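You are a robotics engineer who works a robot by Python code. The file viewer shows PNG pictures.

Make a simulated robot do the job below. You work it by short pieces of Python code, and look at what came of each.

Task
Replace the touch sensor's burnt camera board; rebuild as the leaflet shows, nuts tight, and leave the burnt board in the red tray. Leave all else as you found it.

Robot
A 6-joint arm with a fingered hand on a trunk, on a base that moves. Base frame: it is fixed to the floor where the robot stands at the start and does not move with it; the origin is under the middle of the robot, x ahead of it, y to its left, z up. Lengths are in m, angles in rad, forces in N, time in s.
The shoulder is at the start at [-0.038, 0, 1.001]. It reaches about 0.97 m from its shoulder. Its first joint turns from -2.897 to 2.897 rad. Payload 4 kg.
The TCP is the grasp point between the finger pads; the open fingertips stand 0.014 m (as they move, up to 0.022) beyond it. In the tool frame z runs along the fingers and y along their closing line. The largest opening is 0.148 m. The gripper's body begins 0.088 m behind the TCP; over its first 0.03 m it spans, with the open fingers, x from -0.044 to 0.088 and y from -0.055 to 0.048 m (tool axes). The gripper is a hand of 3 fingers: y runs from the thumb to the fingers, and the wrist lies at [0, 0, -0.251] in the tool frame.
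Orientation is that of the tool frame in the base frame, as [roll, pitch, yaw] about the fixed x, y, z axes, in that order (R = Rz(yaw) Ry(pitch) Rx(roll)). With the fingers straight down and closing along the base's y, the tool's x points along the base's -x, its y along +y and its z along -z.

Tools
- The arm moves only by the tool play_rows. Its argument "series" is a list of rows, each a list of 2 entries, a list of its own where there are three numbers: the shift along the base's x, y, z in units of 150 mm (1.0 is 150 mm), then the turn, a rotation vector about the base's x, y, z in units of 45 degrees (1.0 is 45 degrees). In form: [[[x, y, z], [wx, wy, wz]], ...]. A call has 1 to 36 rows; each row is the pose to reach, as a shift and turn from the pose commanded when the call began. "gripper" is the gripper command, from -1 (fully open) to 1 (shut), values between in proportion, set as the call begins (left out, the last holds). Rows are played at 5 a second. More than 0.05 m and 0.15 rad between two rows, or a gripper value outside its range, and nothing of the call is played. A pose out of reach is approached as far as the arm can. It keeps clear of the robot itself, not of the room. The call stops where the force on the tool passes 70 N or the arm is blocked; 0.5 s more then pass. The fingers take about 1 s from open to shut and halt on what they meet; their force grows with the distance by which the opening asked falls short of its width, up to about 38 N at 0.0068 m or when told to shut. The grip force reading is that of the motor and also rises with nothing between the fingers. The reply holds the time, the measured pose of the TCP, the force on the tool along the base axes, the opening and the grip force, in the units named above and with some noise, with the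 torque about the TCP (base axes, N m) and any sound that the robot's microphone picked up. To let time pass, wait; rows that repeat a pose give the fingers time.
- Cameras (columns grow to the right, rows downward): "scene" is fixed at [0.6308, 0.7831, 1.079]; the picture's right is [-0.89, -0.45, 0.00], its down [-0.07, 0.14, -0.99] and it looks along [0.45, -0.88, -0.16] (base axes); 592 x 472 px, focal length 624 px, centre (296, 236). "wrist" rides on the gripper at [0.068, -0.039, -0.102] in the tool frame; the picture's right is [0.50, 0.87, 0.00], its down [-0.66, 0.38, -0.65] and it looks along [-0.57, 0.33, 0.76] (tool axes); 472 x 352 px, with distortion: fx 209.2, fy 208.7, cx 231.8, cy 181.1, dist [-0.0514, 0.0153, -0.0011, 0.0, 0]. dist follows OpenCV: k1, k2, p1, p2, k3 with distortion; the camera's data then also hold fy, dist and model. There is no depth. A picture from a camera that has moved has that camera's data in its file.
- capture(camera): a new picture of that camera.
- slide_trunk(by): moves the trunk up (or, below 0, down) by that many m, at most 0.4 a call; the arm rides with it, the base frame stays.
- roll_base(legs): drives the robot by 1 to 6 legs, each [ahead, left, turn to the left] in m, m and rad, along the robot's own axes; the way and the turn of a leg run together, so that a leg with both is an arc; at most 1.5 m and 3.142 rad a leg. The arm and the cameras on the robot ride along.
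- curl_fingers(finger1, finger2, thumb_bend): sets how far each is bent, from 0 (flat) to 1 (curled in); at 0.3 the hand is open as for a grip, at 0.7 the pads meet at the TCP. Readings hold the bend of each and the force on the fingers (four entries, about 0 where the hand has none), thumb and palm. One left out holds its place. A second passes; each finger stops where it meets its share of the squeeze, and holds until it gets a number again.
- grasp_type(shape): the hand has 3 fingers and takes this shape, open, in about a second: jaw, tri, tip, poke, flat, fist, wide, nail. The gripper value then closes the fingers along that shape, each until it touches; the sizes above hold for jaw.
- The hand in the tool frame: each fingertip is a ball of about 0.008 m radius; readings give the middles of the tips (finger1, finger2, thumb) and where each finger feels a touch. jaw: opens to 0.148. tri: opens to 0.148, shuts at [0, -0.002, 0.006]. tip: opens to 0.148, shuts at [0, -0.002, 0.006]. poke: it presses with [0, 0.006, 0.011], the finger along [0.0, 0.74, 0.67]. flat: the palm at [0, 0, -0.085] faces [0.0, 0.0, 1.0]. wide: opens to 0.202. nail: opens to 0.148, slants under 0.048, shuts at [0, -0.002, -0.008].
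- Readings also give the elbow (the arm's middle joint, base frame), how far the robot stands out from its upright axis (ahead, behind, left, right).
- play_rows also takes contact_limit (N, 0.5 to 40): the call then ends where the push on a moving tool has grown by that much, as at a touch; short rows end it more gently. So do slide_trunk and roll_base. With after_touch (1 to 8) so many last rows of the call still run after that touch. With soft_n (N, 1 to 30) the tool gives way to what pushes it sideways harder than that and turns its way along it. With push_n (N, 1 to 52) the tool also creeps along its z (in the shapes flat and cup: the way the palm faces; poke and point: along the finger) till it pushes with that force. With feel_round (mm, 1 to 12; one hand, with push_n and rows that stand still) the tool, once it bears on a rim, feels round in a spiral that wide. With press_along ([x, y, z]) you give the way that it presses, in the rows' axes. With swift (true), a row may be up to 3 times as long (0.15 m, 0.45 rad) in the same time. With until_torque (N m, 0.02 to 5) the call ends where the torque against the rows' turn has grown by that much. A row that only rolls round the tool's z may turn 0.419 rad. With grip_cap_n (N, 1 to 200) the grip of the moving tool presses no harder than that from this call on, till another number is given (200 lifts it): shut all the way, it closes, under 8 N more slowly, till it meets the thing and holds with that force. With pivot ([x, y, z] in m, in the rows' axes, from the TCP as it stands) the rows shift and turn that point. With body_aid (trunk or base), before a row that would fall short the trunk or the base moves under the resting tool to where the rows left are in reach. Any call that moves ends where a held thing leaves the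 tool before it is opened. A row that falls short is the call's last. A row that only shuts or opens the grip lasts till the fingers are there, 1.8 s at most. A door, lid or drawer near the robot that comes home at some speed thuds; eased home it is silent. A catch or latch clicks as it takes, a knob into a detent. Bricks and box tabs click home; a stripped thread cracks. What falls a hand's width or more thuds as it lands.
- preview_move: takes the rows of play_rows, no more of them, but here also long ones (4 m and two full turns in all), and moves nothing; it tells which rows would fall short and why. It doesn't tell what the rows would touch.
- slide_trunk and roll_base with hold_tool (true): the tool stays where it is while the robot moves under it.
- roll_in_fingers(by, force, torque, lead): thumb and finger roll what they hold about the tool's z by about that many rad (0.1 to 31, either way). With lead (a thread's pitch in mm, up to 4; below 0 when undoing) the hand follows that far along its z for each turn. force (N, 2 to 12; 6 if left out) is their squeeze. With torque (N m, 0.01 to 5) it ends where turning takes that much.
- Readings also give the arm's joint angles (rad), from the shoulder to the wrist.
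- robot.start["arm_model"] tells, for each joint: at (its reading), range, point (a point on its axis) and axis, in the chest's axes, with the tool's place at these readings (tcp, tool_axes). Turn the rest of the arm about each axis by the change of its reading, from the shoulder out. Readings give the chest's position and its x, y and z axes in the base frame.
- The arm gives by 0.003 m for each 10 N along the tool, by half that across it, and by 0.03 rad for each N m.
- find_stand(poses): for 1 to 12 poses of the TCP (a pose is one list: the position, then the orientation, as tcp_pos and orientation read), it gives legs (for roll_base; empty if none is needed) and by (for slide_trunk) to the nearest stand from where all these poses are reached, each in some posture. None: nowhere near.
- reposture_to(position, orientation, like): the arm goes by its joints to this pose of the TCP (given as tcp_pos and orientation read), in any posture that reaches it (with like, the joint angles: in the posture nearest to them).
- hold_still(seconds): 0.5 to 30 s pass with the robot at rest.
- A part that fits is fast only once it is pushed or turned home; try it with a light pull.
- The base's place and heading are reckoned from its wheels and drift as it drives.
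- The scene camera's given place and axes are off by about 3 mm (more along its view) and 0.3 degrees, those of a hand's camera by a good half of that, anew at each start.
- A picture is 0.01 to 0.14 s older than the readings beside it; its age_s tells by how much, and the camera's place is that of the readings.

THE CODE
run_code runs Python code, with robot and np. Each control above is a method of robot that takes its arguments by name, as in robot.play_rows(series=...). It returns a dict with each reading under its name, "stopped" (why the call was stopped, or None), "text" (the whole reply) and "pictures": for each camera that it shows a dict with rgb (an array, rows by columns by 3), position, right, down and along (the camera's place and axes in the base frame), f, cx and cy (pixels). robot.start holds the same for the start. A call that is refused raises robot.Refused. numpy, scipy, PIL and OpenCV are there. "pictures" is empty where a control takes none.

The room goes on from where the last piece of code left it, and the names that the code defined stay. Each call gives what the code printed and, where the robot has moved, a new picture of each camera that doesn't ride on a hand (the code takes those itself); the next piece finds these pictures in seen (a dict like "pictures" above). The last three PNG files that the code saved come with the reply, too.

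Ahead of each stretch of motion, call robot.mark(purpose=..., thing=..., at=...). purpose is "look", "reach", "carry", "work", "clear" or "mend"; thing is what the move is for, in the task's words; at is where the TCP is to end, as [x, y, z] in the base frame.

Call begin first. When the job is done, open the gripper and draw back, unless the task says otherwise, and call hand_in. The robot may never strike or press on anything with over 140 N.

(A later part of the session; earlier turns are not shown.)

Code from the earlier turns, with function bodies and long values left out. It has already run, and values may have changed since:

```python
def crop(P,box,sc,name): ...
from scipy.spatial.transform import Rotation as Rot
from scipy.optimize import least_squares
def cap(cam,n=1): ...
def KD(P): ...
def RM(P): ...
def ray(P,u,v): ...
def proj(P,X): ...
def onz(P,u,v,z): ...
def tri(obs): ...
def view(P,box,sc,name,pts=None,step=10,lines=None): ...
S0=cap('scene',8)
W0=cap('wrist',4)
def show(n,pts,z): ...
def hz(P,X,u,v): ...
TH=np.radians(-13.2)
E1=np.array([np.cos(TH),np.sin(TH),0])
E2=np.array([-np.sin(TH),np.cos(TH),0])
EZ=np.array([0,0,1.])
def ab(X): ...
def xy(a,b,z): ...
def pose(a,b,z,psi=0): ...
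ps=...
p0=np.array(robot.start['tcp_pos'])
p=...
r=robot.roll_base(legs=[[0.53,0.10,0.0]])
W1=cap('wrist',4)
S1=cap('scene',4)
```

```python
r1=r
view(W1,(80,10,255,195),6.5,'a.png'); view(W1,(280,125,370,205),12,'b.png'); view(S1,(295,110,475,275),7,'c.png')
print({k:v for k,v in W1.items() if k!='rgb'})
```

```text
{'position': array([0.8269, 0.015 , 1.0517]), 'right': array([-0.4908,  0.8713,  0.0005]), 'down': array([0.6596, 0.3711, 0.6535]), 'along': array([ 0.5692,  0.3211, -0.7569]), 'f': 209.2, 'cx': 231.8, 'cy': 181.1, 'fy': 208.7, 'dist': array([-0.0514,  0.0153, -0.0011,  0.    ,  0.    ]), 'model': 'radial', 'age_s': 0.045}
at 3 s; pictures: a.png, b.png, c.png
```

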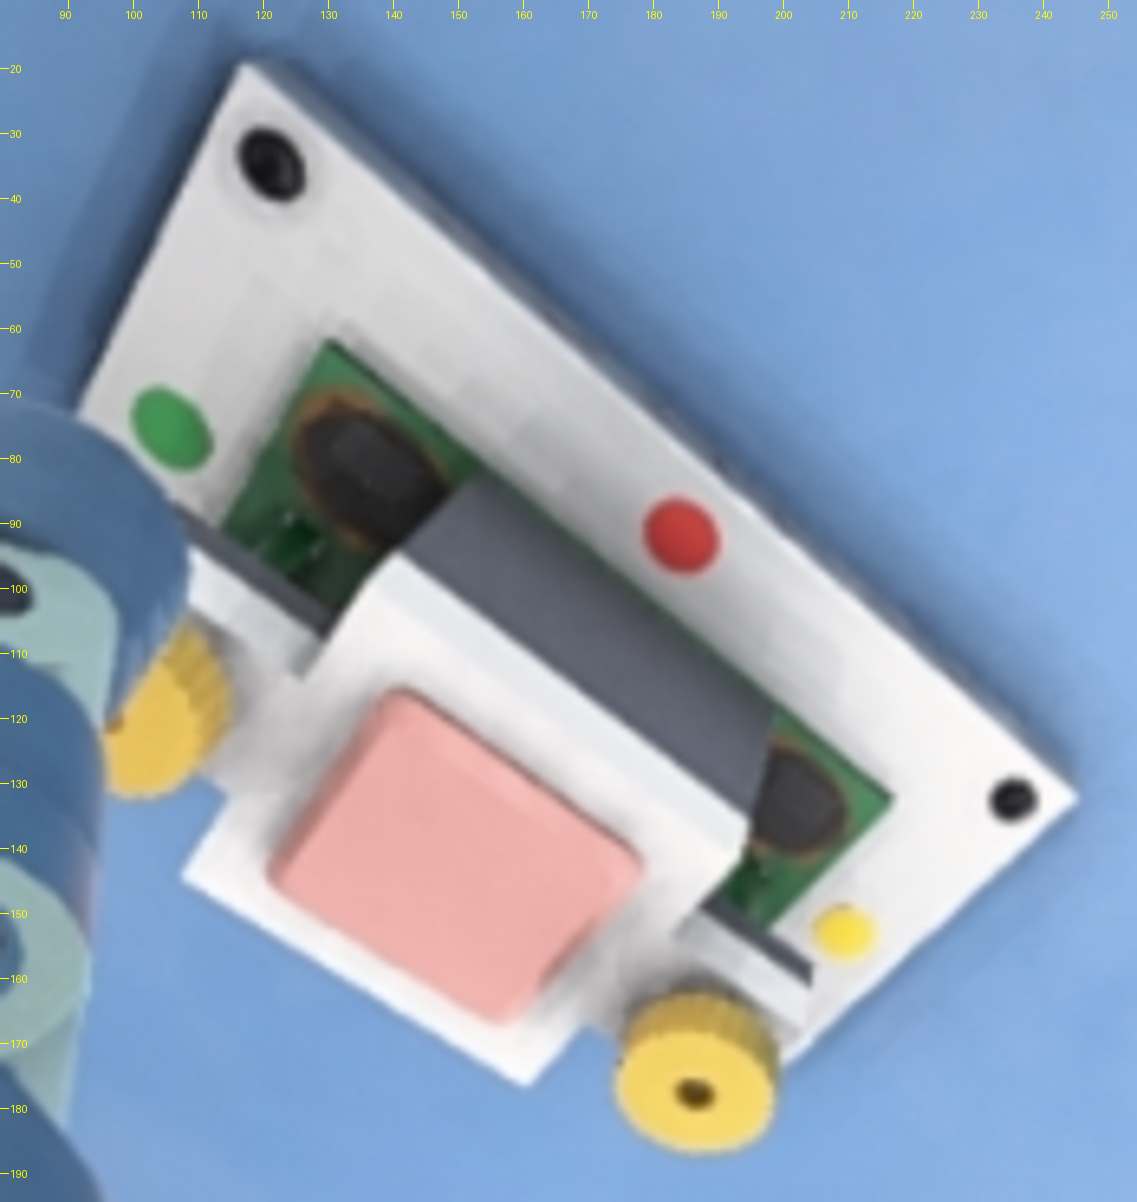

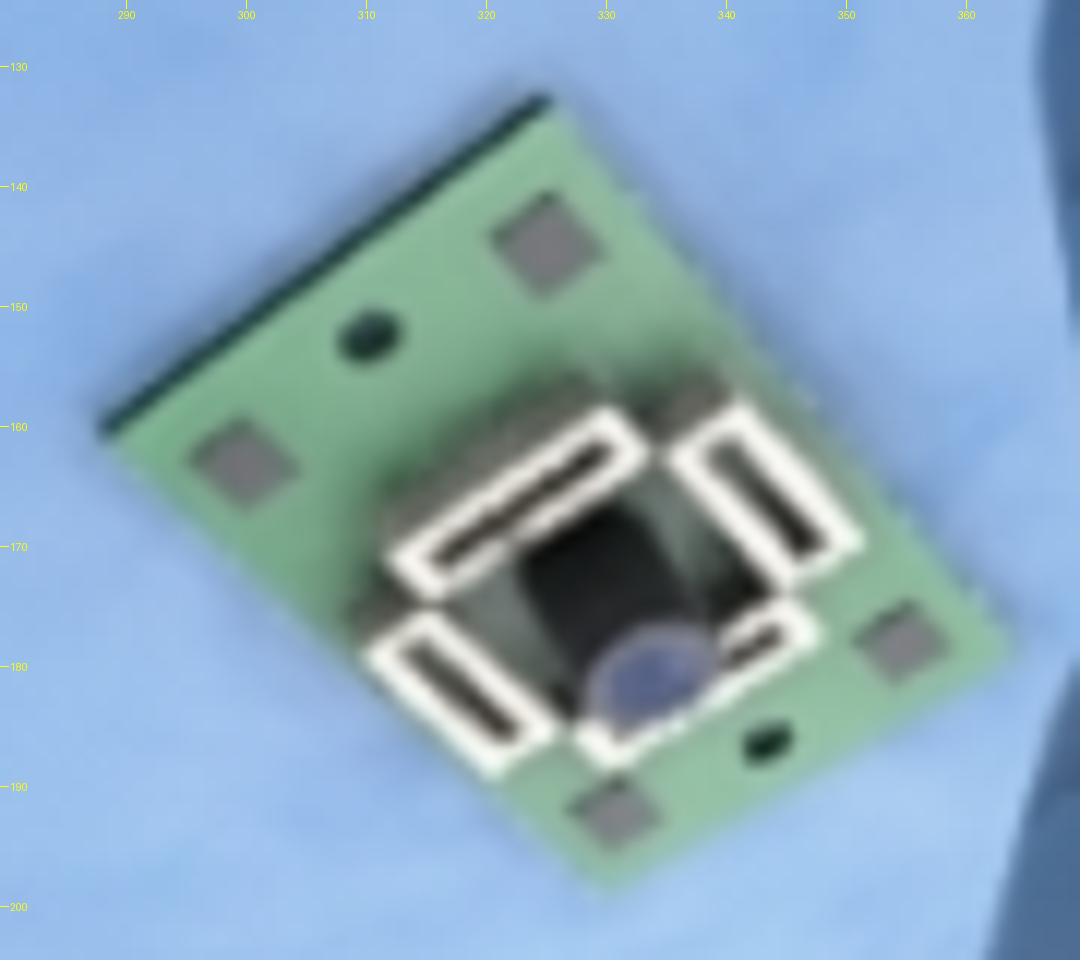

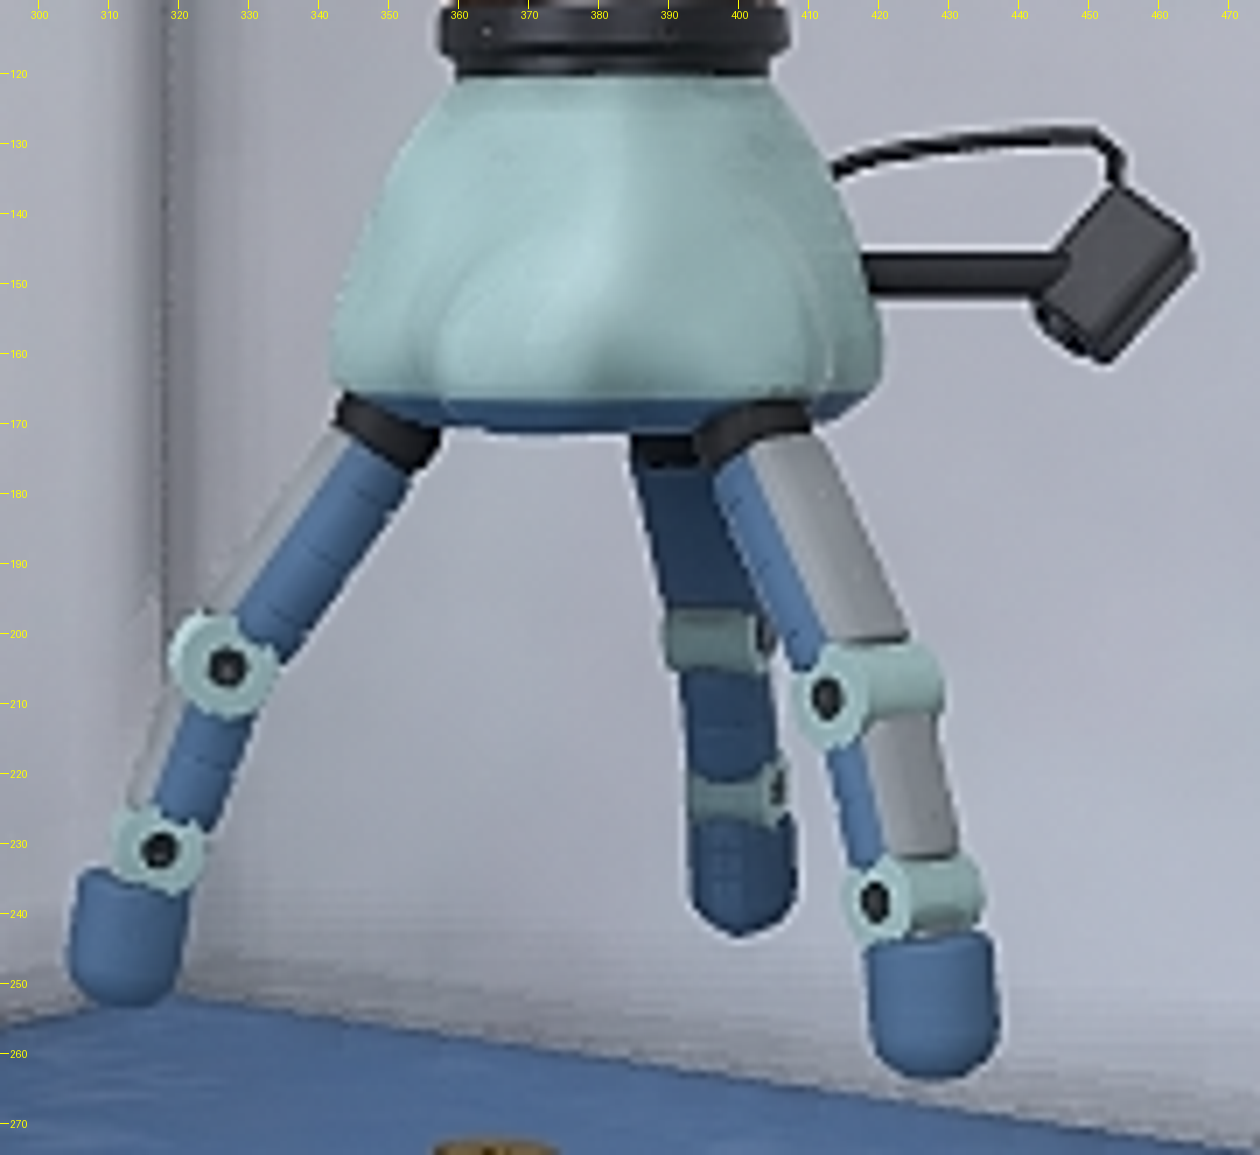

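```python
def blob(P,u,v,rad):
    im=P['rgb'].astype(float); H,Wd,_=im.shape
    for it in range(3):
        yy,xx=np.mgrid[0:H,0:Wd]; d=np.hypot(xx-u,yy-v)
        fg=np.median(im[d<max(1.0,rad*.3)],0); bg=np.median(im[(d>rad)&(d<rad+1.5)],0)
        t=np.clip(((im-bg)@(fg-bg))/((fg-bg)@(fg-bg)),0,1); t=np.clip((t-.25)/.5,0,1)*(d<=rad)
        u,v=(t*xx).sum()/t.sum(),(t*yy).sum()/t.sum()
    return round(u,2),round(v,2)
def Rt(r): return Rot.from_euler('xyz',r['orientation']).as_matrix()
# parameters (mm / deg) with priors
PAR=dict(wx=(0,1.7),wy=(0,1.7),wz=(0,1.7),wa=(0,.18),wb=(0,.18),wc=(0,.18),
 sx=(0,20),sy=(0,20),sz=(0,3),sa=(0,.3),sb=(0,.3),sc=(0,1.5),
 X=(953,50),Y=(0,50),Z=(800,10),T=(-13,10),BX=(915,50),BY=(238,50),BT=(-13,10),
 pu=(53,5),pv=(85,5),ph=(12,1),su=(46,5),sv=(77,5),sh=(13,1),du=(41,5),dv=(70,5),bu=(30,3),bv=(60,3),bh=(3,.5),
 st=(49,3),nh=(84,5),cu=(30,3),cv=(32,3),ch=(72,4),hh=(56,4),chu=(18,3),chv=(47,3),lh=(27,3))
def SEN(p,u,v,h):
    t=np.radians(p['T']); return np.array([p['X']+u*np.cos(t)-v*np.sin(t),p['Y']+u*np.sin(t)+v*np.cos(t),p['Z']+h])/1000
def NEW(p,u,v,h):
    t=np.radians(p['BT']); return np.array([p['BX']+u*np.cos(t)-v*np.sin(t),p['BY']+u*np.sin(t)+v*np.cos(t),p['Z']+h])/1000
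def corr(P,p):
    Q=dict(P); M=RM(P); U,_,Vt=np.linalg.svd(M); M=U@Vt
    if 'dist' in P:
        Q['position']=P['position']+M.T@np.array([p['wx'],p['wy'],p['wz']])/1000
        M=Rot.from_rotvec(np.radians([p['wa'],p['wb'],p['wc']])).as_matrix()@M
    else:
        Q['position']=P['position']+np.array([p['sx'],p['sy'],p['sz']])/1000
        M=M@Rot.from_rotvec(np.radians([p['sa'],p['sb'],p['sc']])).as_matrix().T
    Q['right'],Q['down'],Q['along']=M; return Q
LM={'red':lambda p:SEN(p,-p['du'],0,p['ph']+.2),'blue':lambda p:SEN(p,p['du'],0,p['ph']+.2),'yel':lambda p:SEN(p,0,p['dv'],p['ph']+.2),'grn':lambda p:SEN(p,0,-p['dv'],p['ph']+.2),
 'nutL':lambda p:SEN(p,0,p['st'],p['nh']),'nutR':lambda p:SEN(p,0,-p['st'],p['nh']),
 'holeL':lambda p:NEW(p,0,p['st'],p['bh']),'holeR':lambda p:NEW(p,0,-p['st'],p['bh']),'lens':lambda p:NEW(p,0,0,p['lh'])}
for nu,a in (('N',-1),('F',1)):
    for nv,b in (('L',1),('R',-1)):
        LM['s'+nu+nv]=lambda p,a=a,b=b:SEN(p,a*p['su'],b*p['sv'],p['sh'])
        LM['p'+nu+nv]=lambda p,a=a,b=b:SEN(p,a*p['pu'],b*p['pv'],p['ph'])
        LM['pb'+nu+nv]=lambda p,a=a,b=b:SEN(p,a*p['pu'],b*p['pv'],0)
        LM['b'+nu+nv]=lambda p,a=a,b=b:SEN(p,a*p['bu'],b*p['bv'],p['ph']+p['bh'])
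        LM['c'+nu+nv]=lambda p,a=a,b=b:SEN(p,a*p['cu'],b*p['cv'],p['ch'])
        LM['h'+nu+nv]=lambda p,a=a,b=b:SEN(p,a*p['cu'],b*p['cv'],p['hh'])
        LM['n'+nu+nv]=lambda p,a=a,b=b:NEW(p,a*p['bu'],b*p['bv'],p['bh'])
        LM['chip'+nu+nv]=lambda p,a=a,b=b:NEW(p,a*p['chu'],b*p['chv'],p['bh']+.5)
OBS=[]
def add(P,name,u,v,rad=None,sig=None):
    if rad: u,v=blob(P,u,v,rad)
    OBS.append((P,name,u,v,sig or (.25 if rad else .5)))
def solve(verbose=True):
    global p
    ks=list(PAR); m=np.array([PAR[k][0] for k in ks],float); s=np.array([PAR[k][1] for k in ks],float)
    def res(x):
        q=dict(zip(ks,x)); C={}; out=[]
        for P,n,u,v,sg in OBS:
            if id(P) not in C: C[id(P)]=corr(P,q)
            X=LM[n](q) if isinstance(n,str) else n
            out+=list((proj(C[id(P)],X)[0]-[u,v])/sg)
        return np.r_[out,(x-m)/s]
    x0=np.array([globals().get('p',{}).get(k,PAR[k][0]) for k in ks],float) if isinstance(globals().get('p'),dict) else m
    o=least_squares(res,x0,x_scale=s,loss='soft_l1',f_scale=2); p=dict(zip(ks,o.x)); sd=np.sqrt(np.diag(np.linalg.inv(o.jac.T@o.jac)))
    if verbose:
        print(' '.join(f'{k}={p[k]:.2f}±{d:.2f}' for k,d in zip(ks,sd)))
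        rr=o.fun[:2*len(OBS)].reshape(-1,2); print('rms',np.sqrt((rr**2).mean()),[(i,ob[1] if isinstance(ob[1],str) else 'pt',np.round(e*ob[4],1)) for i,(ob,e) in enumerate(zip(OBS,rr)) if abs(e).max()>2])
p=None
for n,u,v in [('red',370.5,335.7),('yel',312.3,342.2),('sNL',338.7,350.2),('sFL',284.2,335.4),('sNR',401.8,323),('nutL',323.7,285.9),('nutR',365,273.7),('holeL',257.8,421.3),('holeR',317.9,391.1),('lens',289.7,383),('chipFL',245.4,413.4),('chipNL',276.8,425.6),('chipNR',331.5,396.4)]: add(S0,n,u,v,sig=.3)
for n,u,v in [('pFL',275.5,337),('pNL',340,353.8),('pNR',410.3,323.7),('pbNL',339.8,363),('bFL',301.5,332.8),('bNL',337.3,341.6),('bNR',386.3,321.8),('nFL',228,417),('nNL',273.8,435),('nNR',347.2,395.5),('nFR',302.5,381.3),('cNL',350.5,295.5),('hNL',350.4,307),('cNR',376.3,289.3),('hNR',376.2,298.7)]: add(S0,n,u,v)
for n,u,v,rad in [('red',184.2,92,8),('yel',209.3,153,6.5),('grn',106,75.4,9),('sNL',235.3,132.6,5.5),('sNR',121.2,34.7,8),('nutL',186.3,177.8,4.5),('holeR',310.3,152.6,4),('holeL',343.4,186.4,3.5),('chipNR',325,144.8,6),('chipFR',299.8,163.1,6),('chipNL',354.5,178,5),('chipFL',330.7,192.3,4.5)]: add(W1,n,u,v,rad)
for n,u,v in [('pNR',116.8,19),('pNL',245.8,132.2),('bNL',216.8,132.6),('bNR',129.7,62.5),('cFR',107,144.3),('cFL',160.5,176.9),('hNR',140.7,94.3),('hNL',194.8,135.8),('lens',333.7,181.5),('nFL',330.3,199),('nNL',364.5,178.7)]: add(W1,n,u,v)
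# tool pose from camera data
CAMp=np.array([0.068,-0.039,-0.102])
R1=Rt(r1); print('cam in tool',R1.T@(W1['position']-r1['tcp_pos']), RM(W1)@R1)
R0=Rt(robot.start); print('cam in tool',R0.T@(W0['position']-robot.start['tcp_pos']), RM(W0)@R0)
tips=np.array(r1['tcp_pos'])+np.array(r1['fingertips'])@R1.T
solve()
print(proj(corr(S1,p),tips))
view(S1,(295,200,475,275),7,'c.png',pts=proj(corr(S1,p),tips))
view(W1,(0,0,472,352),2.8,'a.png',step=20,pts=proj(corr(W1,p),tips))
```

```text
cam in tool [ 0.0667 -0.0396 -0.102 ] [[ 0.5     0.8661  0.0004]
 [-0.655   0.3783 -0.654 ]
 [-0.5665  0.3268  0.7565]]
cam in tool [ 0.0657 -0.0402 -0.1024] [[ 0.5     0.866   0.0014]
 [-0.6551  0.3794 -0.6533]
 [-0.5663  0.3257  0.757 ]]
wx=0.02±1.69 wy=0.09±1.63 wz=-0.24±1.61 wa=0.06±0.15 wb=-0.11±0.16 wc=-0.07±0.16 sx=9.86±4.38 sy=3.46±10.69 sz=-0.72±2.11 sa=0.02±0.11 sb=-0.25±0.14 sc=-0.27±0.21 X=961.12±2.62 Y=-3.82±1.84 Z=799.55±3.75 T=-14.02±0.21 BX=923.87±2.40 BY=239.14±3.55 BT=-13.16±0.23 pu=55.30±0.83 pv=85.39±1.22 ph=11.75±0.40 su=46.72±0.68 sv=76.42±1.07 sh=12.44±0.45 du=43.31±0.67 dv=72.40±1.04 bu=31.03±0.48 bv=59.01±0.84 bh=3.41±0.31 st=48.38±0.69 nh=84.11±1.18 cu=31.08±0.53 cv=31.23±0.49 ch=69.82±1.10 hh=56.12±0.93 chu=21.21±0.33 chv=44.28±0.64 lh=27.97±0.55
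rms 0.8094295333656948 [(24, 'cNL', array([-0.3,  1.9])), (30, 'grn', array([ 0.8, -0.7]))]
[[424.5133 257.0842]
 [312.9587 247.768 ]
 [398.6839 237.8962]]
at 3 s; pictures: c.png, a.png
```

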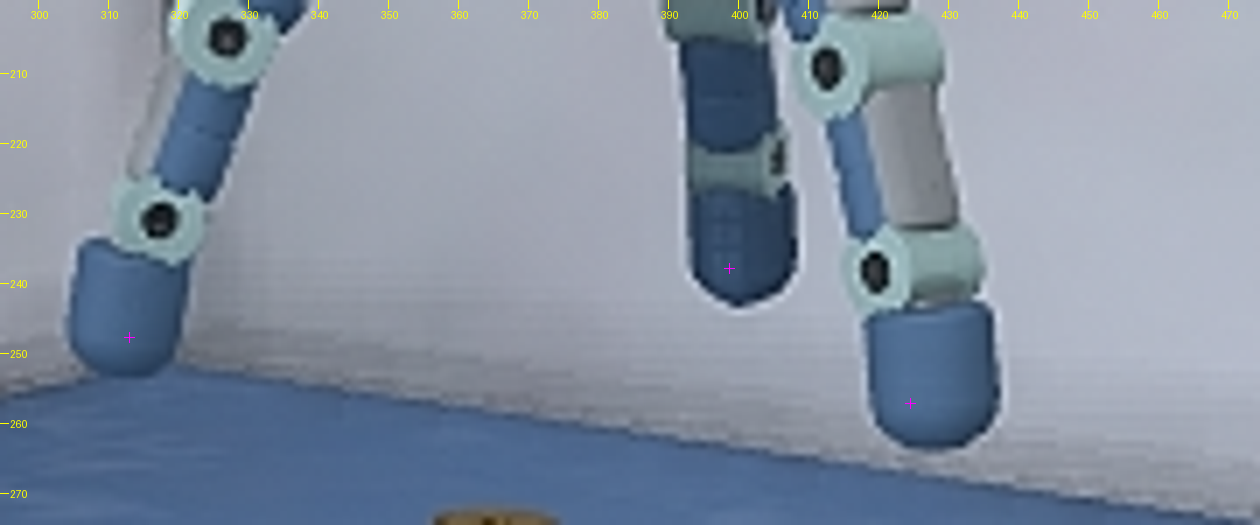

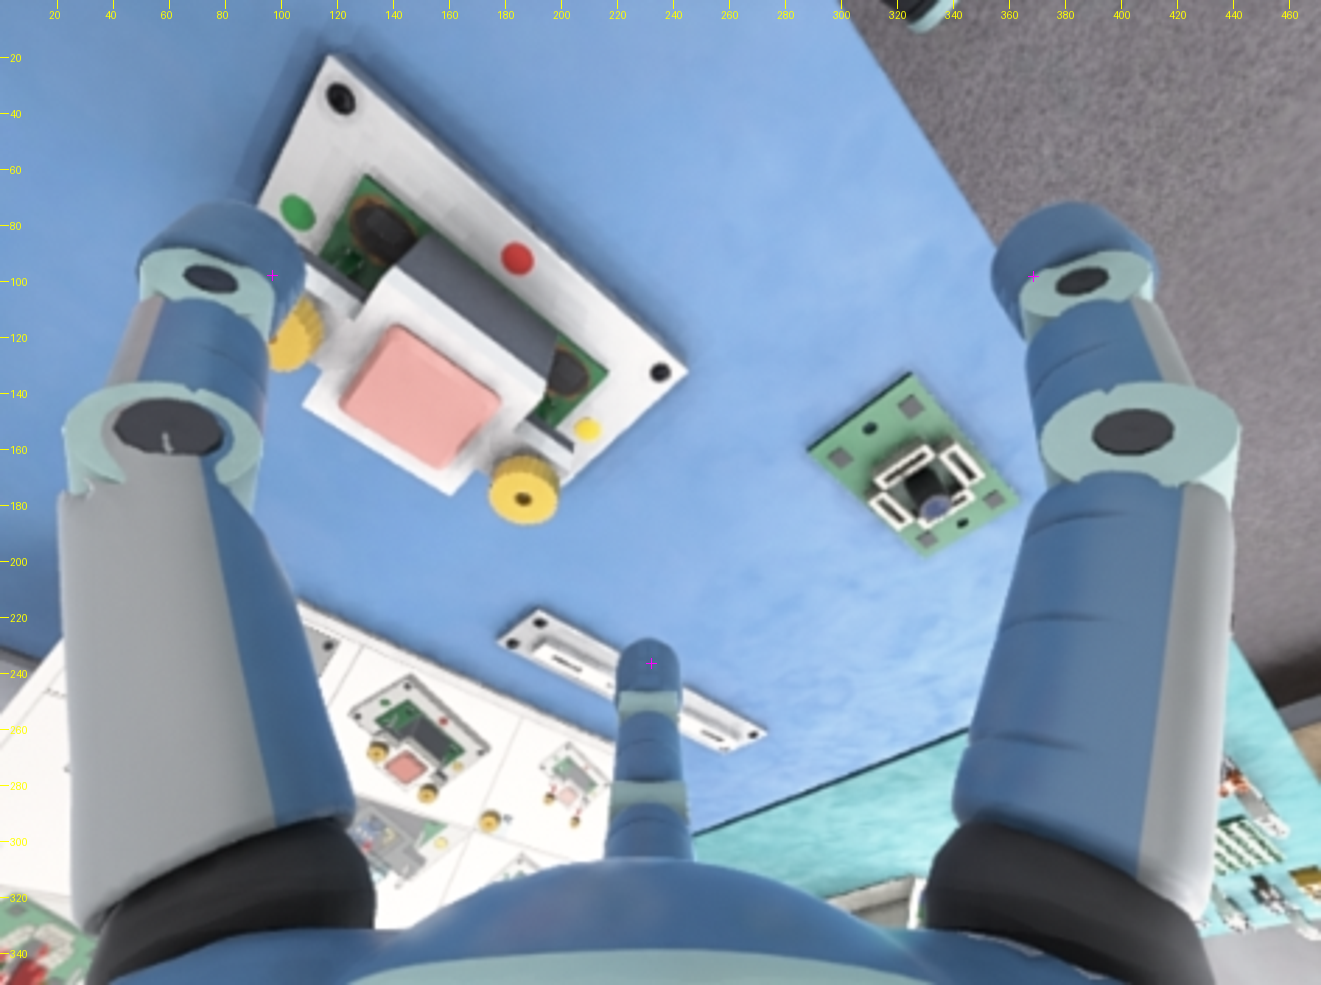

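```python
cs=[robot.capture(camera='wrist') for _ in range(10)]
print(cs[0]['text'],cs[0]['taken'])
A=np.array([c['pictures']['wrist']['position'] for c in cs]); print(A.mean(0),A.std(0)*1000)
B=np.array([c['pictures']['wrist']['right'] for c in cs]); print(B.std(0)*1000)
def loc(X):
    t=np.radians(p['T']); d=np.array(X)*1000-[p['X'],p['Y'],p['Z']]; return np.array([d[0]*np.cos(t)+d[1]*np.sin(t),-d[0]*np.sin(t)+d[1]*np.cos(t),d[2]])
Sc=corr(S0,p); Wc=corr(W1,p)
def circ(u,v,h,r,F=SEN): return [F(p,u+r*np.cos(a),v+r*np.sin(a),h) for a in np.linspace(0,2*np.pi,33)]
def rect(u,v,h,du,dv,F=SEN): return [F(p,u+a*du,v+b*dv,h) for a,b in ((1,1),(1,-1),(-1,-1),(-1,1),(1,1))]
G=[circ(0,48.4,84.1,13),circ(0,48.4,74.5,13),circ(0,-48.4,84.1,13),rect(0,0,70,31,31),rect(0,0,74,20,20),rect(0,0,70,12,60),rect(0,0,56,12,60),rect(0,0,50,12,60)]
view(S0,(295,262,395,345),12,'a.png',lines=[proj(Sc,g) for g in G]); view(W1,(85,80,215,195),9,'b.png',lines=[proj(Wc,g) for g in G])
```

```text
taken 
[0.8269 0.015  1.0517] [0. 0. 0.]
[0. 0. 0.]
at 3 s; pictures: a.png, b.png
```

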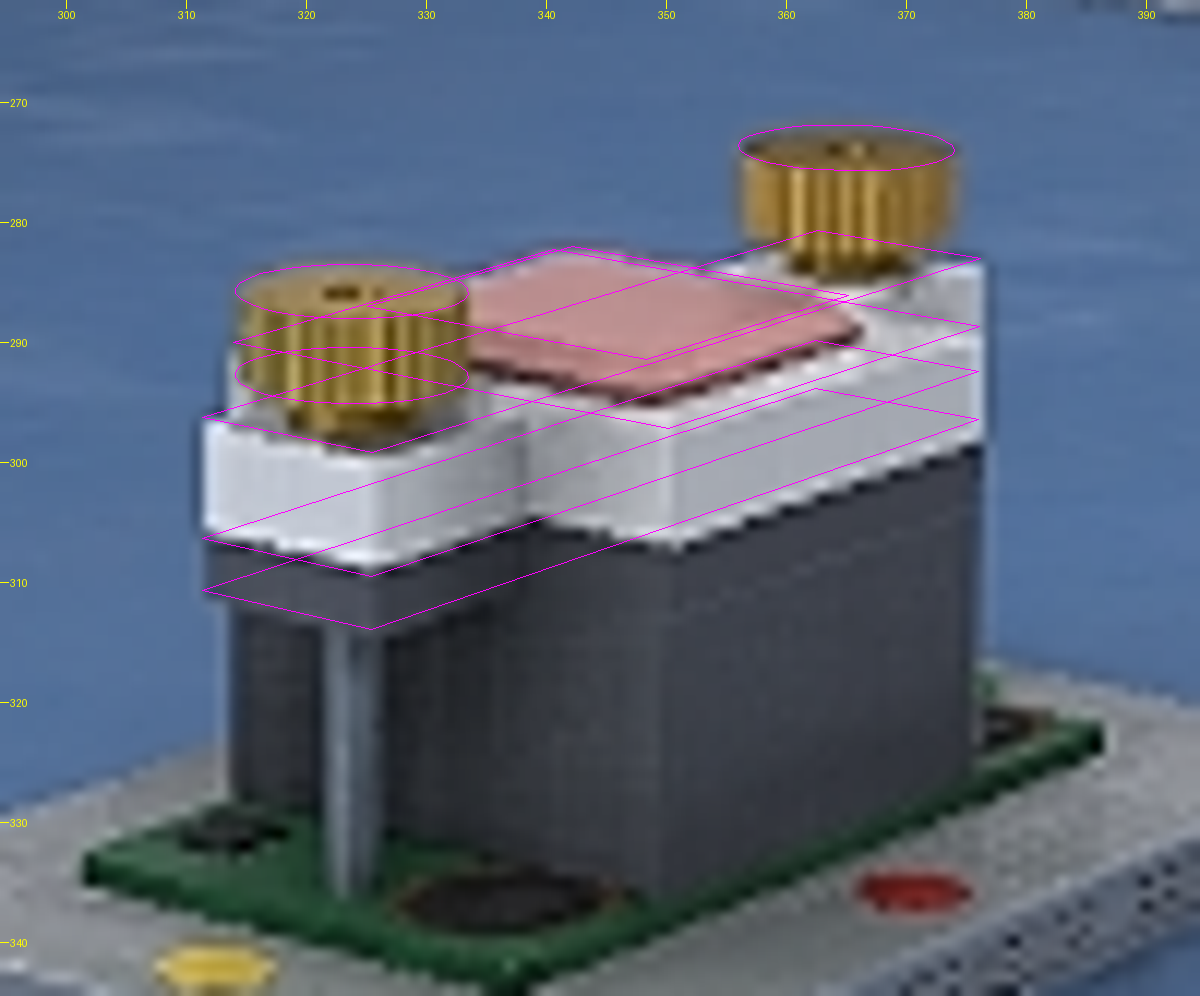

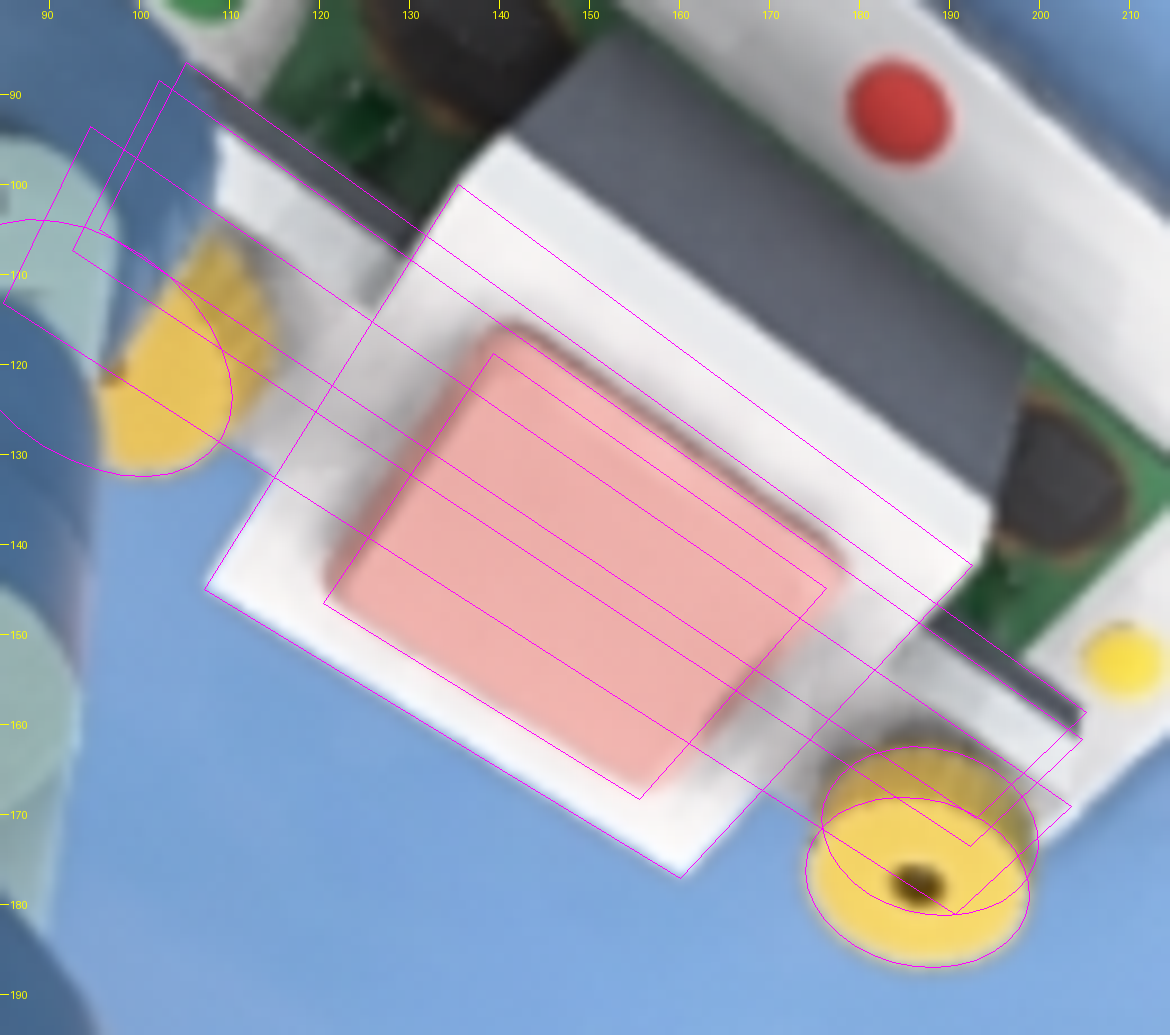

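```python
LOG=[]; last=r1
def Rdown(psi): return Rot.from_euler('xyz',[np.pi,0,np.pi+np.radians(p['T']+psi)]).as_matrix()
def gv(w): return float(np.clip(1-2*w/0.148,-1,1))
def brief(r):
    R=Rt(r); psi=(np.degrees(r['orientation'][2])-180-p['T']+270)%360-270
    print('t',r['t'],'loc',np.round(loc(r['tcp_pos']),1),'psi %.1f'%psi,'tilt',np.round(np.degrees(R[:2,2]),2),'F',r['contact_force'],'M',r['moment'],'w',r['gripper_width'],'gf',r['gripper_force'],'ff',r['finger forces'],'stop',r['stopped'])
    known=('t:','tcp_pos','orientation','contact_force','moment','gripper_','shape','finger forces','elbow','trunk travel','robot x','stands out','chest','stopped')
    for l in r['text'].split('\n'):
        if not l.startswith(known): print('   ',l)
CMD=[np.array(r1['tcp_pos']),Rt(r1)]
def done(r,quiet=False):
    global last; last=r; LOG.append(r)
    if not quiet: brief(r)
    return r
def sync(): CMD[0]=np.array(last['tcp_pos']); CMD[1]=Rt(last)
def mkrows(wps,step=.035,astep=.13,blend=.02,ease=True,n=None):
    """wps: list of (pos,R); smooth path from the commanded pose"""
    P=[CMD[0]]+[np.array(w[0],float) for w in wps]; Rv=[np.zeros(3)]; Rs=[CMD[1]]+[w[1] for w in wps]
    pts=[];rots=[]
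    for i in range(len(P)-1):
        dv=Rot.from_matrix(Rs[i+1]@Rs[i].T).as_rotvec(); L=max(np.linalg.norm(P[i+1]-P[i])/step,np.linalg.norm(dv)/astep,1e-3)
        m=max(2,int(L*40))
        for t in np.arange(m)/m: pts.append(P[i]+t*(P[i+1]-P[i])); rots.append(Rot.from_matrix(Rot.from_rotvec(dv*t).as_matrix()@Rs[i]@Rs[0].T).as_rotvec())
    pts.append(P[-1]); rots.append(Rot.from_matrix(Rs[-1]@Rs[0].T).as_rotvec())
    A=np.c_[np.array(pts),np.array(rots)]
    k=int(blend/step*40)
    if k>0 and len(wps)>1 and len(A)>k+1:
        pad=np.r_[2*A[0]-A[k:0:-1],A,2*A[-1]-A[-2:-k-2:-1]]; ker=np.ones(2*k+1)/(2*k+1)
        A=np.array([np.convolve(pad[:,j],ker,'valid') for j in range(6)]).T
    d=np.diff(A,axis=0); s=np.r_[0,np.cumsum(np.maximum(np.linalg.norm(d[:,:3],axis=1)/step,np.linalg.norm(d[:,3:],axis=1)/astep)+1e-9)]
    N=n or max(1,int(np.ceil(s[-1]*(1.25 if ease else 1))))
    t=np.arange(1,N+1)/N
    if ease and N>3:
        a=.2; t=np.where(t<a,t*t/(2*a*(1-a)),np.where(t>1-a,1-(1-t)**2/(2*a*(1-a)),(t-a/2)/(1-a)))
    B=np.array([np.interp(t*s[-1],s,A[:,j]) for j in range(6)]).T
    return [[list((b[:3]-CMD[0])/.15),list(b[3:]/(np.pi/4))] for b in B]
def go(wps,step=.035,astep=.14,blend=.02,ease=True,n=None,hold=0,quiet=False,**kw):
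    rows=mkrows(wps,step,astep,blend,ease,n); rows+=[rows[-1]]*hold
    r=robot.play_rows(series=rows,**kw); done(r,quiet)
    if r['stopped'] or any(k in kw for k in ('push_n','soft_n')): sync()
    else: CMD[0]=np.array(wps[-1][0],float); CMD[1]=wps[-1][1]
    return r
def L(u,v,h): return SEN(p,u,v,h)
robot.mark(purpose='reach',thing='right nut',at=list(L(0,-48.4,92)))
done(robot.grasp_type(shape='tip'))
r=go([(L(0,-48.4,122),Rdown(0))],gripper=gv(.042))
W2=cap('wrist',4); S2=cap('scene',4); r2=r
print('cam in tool',Rt(r).T@(W2['position']-r['tcp_pos']))
view(W2,(0,0,472,352),2.8,'a.png',step=20); view(S2,(295,180,435,345),7,'b.png')
```

```text
t 4.3 loc [-79.   39.8 150.2] psi 13.4 tilt [-0.06  0.02] F [-0.4, 0.2, -1.1] M [-0.01, 0.01, -0.02] w 0.1478 gf 0.0 ff [0.0, 0.0, 0.1, 0.0, 0.0, 0.0] stop None
    bend: [0.3, 0.3, 0.3]
    fingertips: [[0.0705, 0.0406, 0.0058], [-0.0708, 0.0407, 0.0057], [0.0002, -0.0815, 0.0059]]
    joint angles: [0.115, -0.087, 0.0, 2.075, 0.028, 0.956, -1.7]
t 5.8 loc [ -0.9 -48.3 124. ] psi 0.2 tilt [-0.04 -0.14] F [0.0, 0.4, -0.2] M [-0.02, -0.01, 0.01] w 0.0697 gf 0.0 ff [0.0, 0.0, 0.0, 0.1, 0.0, 0.0] stop None
    bend: [0.54, 0.54, 0.48]
    fingertips: [[0.0336, 0.0183, 0.0056], [-0.0325, 0.0194, 0.0059], [0.0, -0.0478, 0.0061]]
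    joint angles: [0.347, 0.14, 0.0, 1.864, 0.08, 0.953, -1.726]
    joints allow a turn about the tool's z of: [4.712, -1.222]
cam in tool [ 0.065  -0.0381 -0.1017]
at 6 s; pictures: scene, a.png, b.png
```

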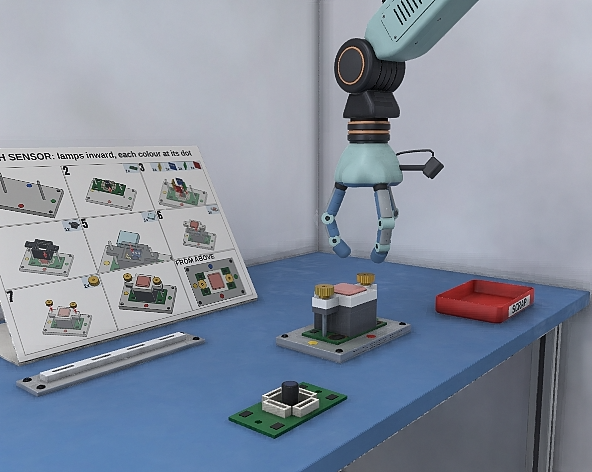

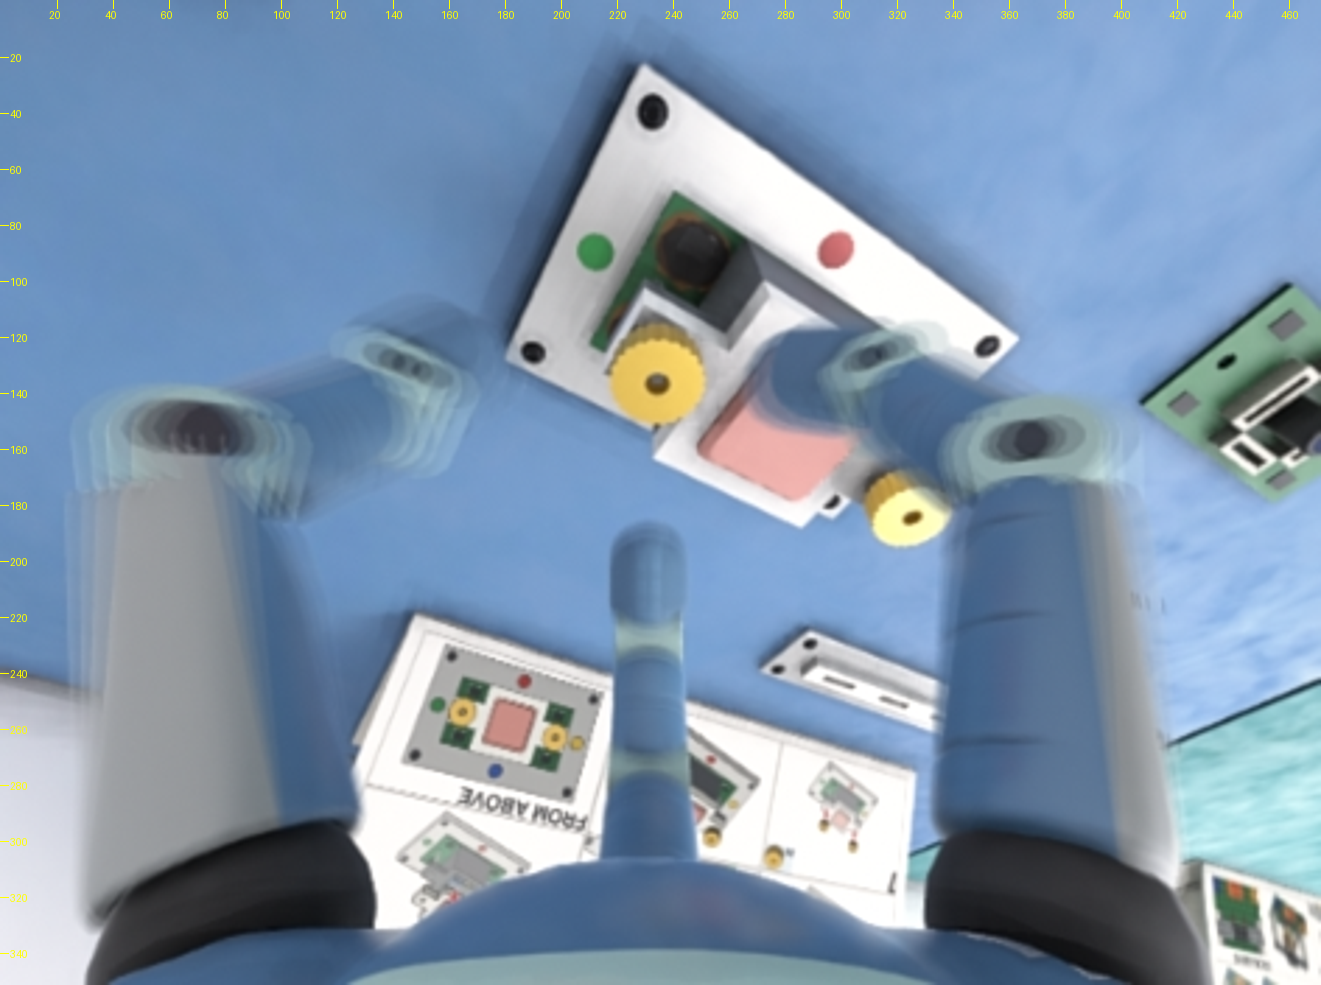

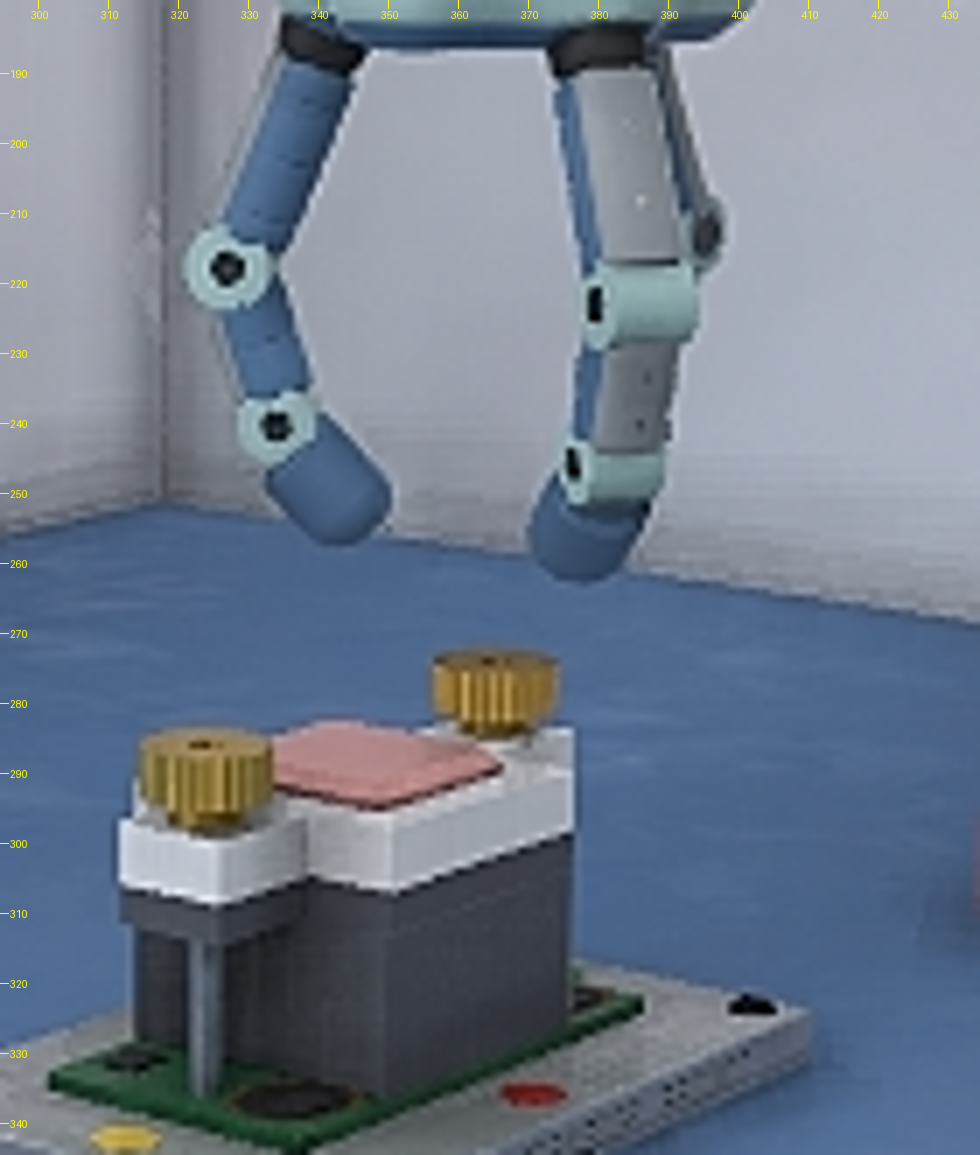

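```python
W2=cap('wrist',3); S2=cap('scene',3)
print({k:v for k,v in W2.items() if k in('position','right','down','along')})
def auto(P,names,rad=None):
    Q=corr(P,p)
    for n in names:
        X=LM[n](p); u,v=proj(Q,X)[0]; dist=np.dot(X-Q['position'],Q['along'])
        size={'red':.0062,'yel':.0062,'grn':.0062,'blu':.0062,'nut':.003,'hol':.004,'chi':.0062}.get(n[:3],.0048)
        rr=size*P['f']/dist*1.25+1.5
        uu,vv=blob(P,u,v,rr); print(n,np.round([u,v],1),(float(uu),float(vv)),end='; '); OBS.append((P,n,uu,vv,.25))
    print()
auto(W2,['red','grn','sNR','sFR','sNL','nutL','nutR','holeR','chipNR','chipFR','chipFL'])
solve()
view(W2,(120,10,380,220),5,'a.png',pts=[(o[2],o[3]) for o in OBS if o[0] is W2])
```

```text
{'position': array([ 0.8763, -0.0716,  1.0252]), 'right': array([-0.2776,  0.9607,  0.0007]), 'down': array([0.7277, 0.2097, 0.6531]), 'along': array([ 0.6273,  0.1817, -0.7573])}
red [295.4  87.4] (298.07, 89.04); grn [209.7  88.3] (212.4, 89.78); sNR [229.8  37.5] (232.63, 39.56); sFR [187.5 124.7] (184.41, 124.41); sNL [350.3 121.7] (352.39, 123.53); nutL [322.7 182.7] (325.48, 184.61); nutR [230.8 134.5] (234.42, 136.83); holeR [435.4 127.3] (436.85, 127.7); chipNR [456.7 114.2] (459.01, 115.77); chipFR [420.2 142.6] (421.98, 143.32); chipFL [455.1 169.8] (456.67, 170.07); 
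wx=-4.51±1.64 wy=0.67±1.61 wz=0.21±1.57 wa=0.22±0.12 wb=-0.28±0.15 wc=0.16±0.15 sx=12.83±3.96 sy=-15.79±4.21 sz=-1.31±2.08 sa=-0.01±0.11 sb=-0.28±0.14 sc=0.03±0.22 X=961.96±2.04 Y=-6.10±2.01 Z=804.77±1.78 T=-13.80±0.21 BX=924.28±2.36 BY=231.86±2.53 BT=-12.89±0.23 pu=54.21±0.37 pv=83.65±0.43 ph=11.77±0.37 su=45.48±0.23 sv=75.15±0.33 sh=12.26±0.40 du=42.37±0.26 dv=70.89±0.34 bu=30.42±0.26 bv=57.87±0.33 bh=3.36±0.30 st=47.43±0.23 nh=82.91±0.52 cu=30.48±0.34 cv=30.63±0.26 ch=68.64±0.69 hh=55.18±0.64 chu=20.73±0.13 chv=43.34±0.25 lh=27.48±0.44
rms 2.152598819012965 [(24, 'cNL', array([-0.3,  1.9])), (30, 'grn', array([ 0.9, -0.7])), (54, 'sFR', array([5.3, 1. ])), (58, 'holeR', array([0.4, 0.7])), (61, 'chipFL', array([-0.1,  0.5]))]
at 6 s; pictures: a.png
```

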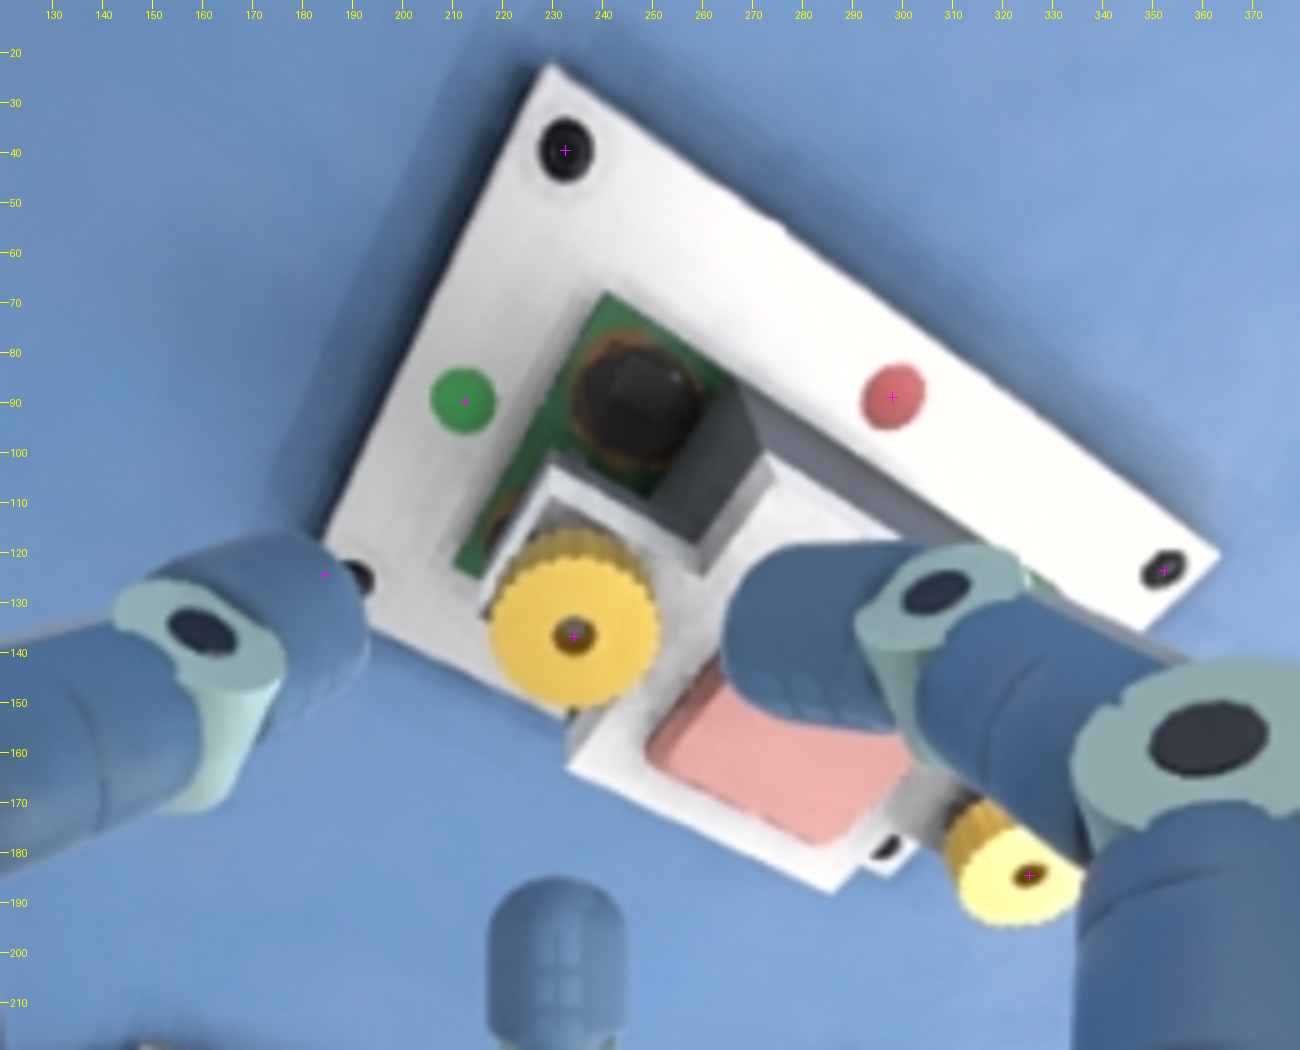

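```python
del OBS[54]
VIEWS={}
EXTRA=[]
def corr(P,p):
    Q=dict(P); M=RM(P); U,_,Vt=np.linalg.svd(M); M=U@Vt
    if 'dist' in P:
        pos=P['position']+M.T@np.array([p['wx'],p['wy'],p['wz']])/1000
        M=Rot.from_rotvec(np.radians([p['wa'],p['wb'],p['wc']])).as_matrix()@M
        k=VIEWS.get(id(P))
        if k is not None and f'v{k}x' in p:
            pos=pos+np.array([p[f'v{k}{c}'] for c in 'xyz'])/1000
            M=M@Rot.from_rotvec(np.radians([p[f'v{k}{c}'] for c in 'abc'])).as_matrix().T
        Q['position']=pos
    else:
        Q['position']=P['position']+np.array([p['sx'],p['sy'],p['sz']])/1000
        M=M@Rot.from_rotvec(np.radians([p['sa'],p['sb'],p['sc']])).as_matrix().T
    Q['right'],Q['down'],Q['along']=M; return Q
KEEP=[]
def reg(P):
    if id(P) in VIEWS: return
    k=len(VIEWS); VIEWS[id(P)]=k; KEEP.append(P)
    for c in 'xyz': PAR[f'v{k}{c}']=(0,.7)
    for c in 'abc': PAR[f'v{k}{c}']=(0,.06)
def fproj(P,X):
    c=RM(P)@(X-P['position']); x,y=c[0]/c[2],c[1]/c[2]
    if 'dist' in P:
        k1,k2,p1,p2,k3=P['dist']; r2=x*x+y*y; g=1+k1*r2+k2*r2*r2
        x,y=x*g+2*p1*x*y+p2*(r2+2*x*x),y*g+p1*(r2+2*y*y)+2*p2*x*y
    return np.array([P['f']*x+P['cx'],P.get('fy',P['f'])*y+P['cy']])
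def solve(verbose=True):
    global p,SD
    for o in OBS:
        if 'dist' in o[0]: reg(o[0])
    ks=list(PAR); m=np.array([PAR[k][0] for k in ks],float); s=np.array([PAR[k][1] for k in ks],float)
    def res(x):
        q=dict(zip(ks,x)); C={}; out=[]
        for P,n,u,v,sg in OBS:
            if id(P) not in C: C[id(P)]=corr(P,q)
            X=LM[n](q) if isinstance(n,str) else (n(q) if callable(n) else n)
            out+=list((fproj(C[id(P)],X)-[u,v])/sg)
        return np.r_[out,[f(q) for f in EXTRA],(x-m)/s]
    x0=np.array([p.get(k,PAR[k][0]) for k in ks],float)
    o=least_squares(res,x0,x_scale=s,loss='soft_l1',f_scale=2.5,xtol=1e-5,ftol=1e-5); p=dict(zip(ks,o.x)); sd=np.sqrt(np.diag(np.linalg.inv(o.jac.T@o.jac))); SD=dict(zip(ks,sd))
    if verbose:
        print(' '.join(f'{k}={p[k]:.2f}±{d:.2f}' for k,d in zip(ks,sd) if k[0]!='v'))
        print('views',[[round(float(p[f'v{k}{c}']),1) for c in 'xyz'] for k in range(len(VIEWS))])
        rr=o.fun[:2*len(OBS)].reshape(-1,2); print('rms',np.sqrt((rr**2).mean()),[(i,ob[1] if isinstance(ob[1],str) else 'pt',np.round(e*ob[4],1)) for i,(ob,e) in enumerate(zip(OBS,rr)) if abs(e).max()>2.3])
# far finger lies in the camera's middle plane
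EXTRA.append(lambda q:(-q['wx']*209.2/140+np.radians(q['wb'])*209.2+0.5)/.5)
solve()
print(np.array([loc(x['tcp_pos']) for x in LOG]))
for P,r in ((W0,robot.start),(W1,r1),(W2,r2)): print(Rt(r).T@(P['position']-r['tcp_pos']))
```

```text
wx=-0.16±0.46 wy=0.53±1.61 wz=0.10±1.59 wa=0.14±0.12 wb=-0.19±0.14 wc=0.00±0.14 sx=11.54±3.70 sy=-6.76±7.45 sz=-1.14±2.07 sa=-0.01±0.10 sb=-0.29±0.14 sc=-0.10±0.20 X=960.69±2.11 Y=-2.26±0.99 Z=803.34±2.62 T=-13.92±0.19 BX=923.32±2.07 BY=237.21±2.71 BT=-13.02±0.21 pu=54.53±0.56 pv=84.15±0.79 ph=11.75±0.37 su=45.95±0.44 sv=75.42±0.68 sh=12.43±0.40 du=42.71±0.43 dv=71.43±0.66 bu=30.60±0.35 bv=58.19±0.57 bh=3.38±0.29 st=47.76±0.44 nh=83.21±0.82 cu=30.64±0.41 cv=30.79±0.35 ch=69.07±0.84 hh=55.45±0.75 chu=20.87±0.22 chv=43.55±0.42 lh=27.64±0.48
views [[0.5, 0.7, 0.2], [-0.6, -0.7, -0.1]]
rms 0.8482371753873053 [(24, 'cNL', array([-0.3,  1.9])), (30, 'grn', array([ 0.8, -0.8]))]
[[-78.1428  38.4867 146.3588]
 [ -0.2203 -49.7562 120.1588]]
[ 0.0657 -0.0402 -0.1024]
[ 0.0667 -0.0396 -0.102 ]
[ 0.0651 -0.038  -0.1016]
at 6 s; pictures: none, as the robot has not moved
```

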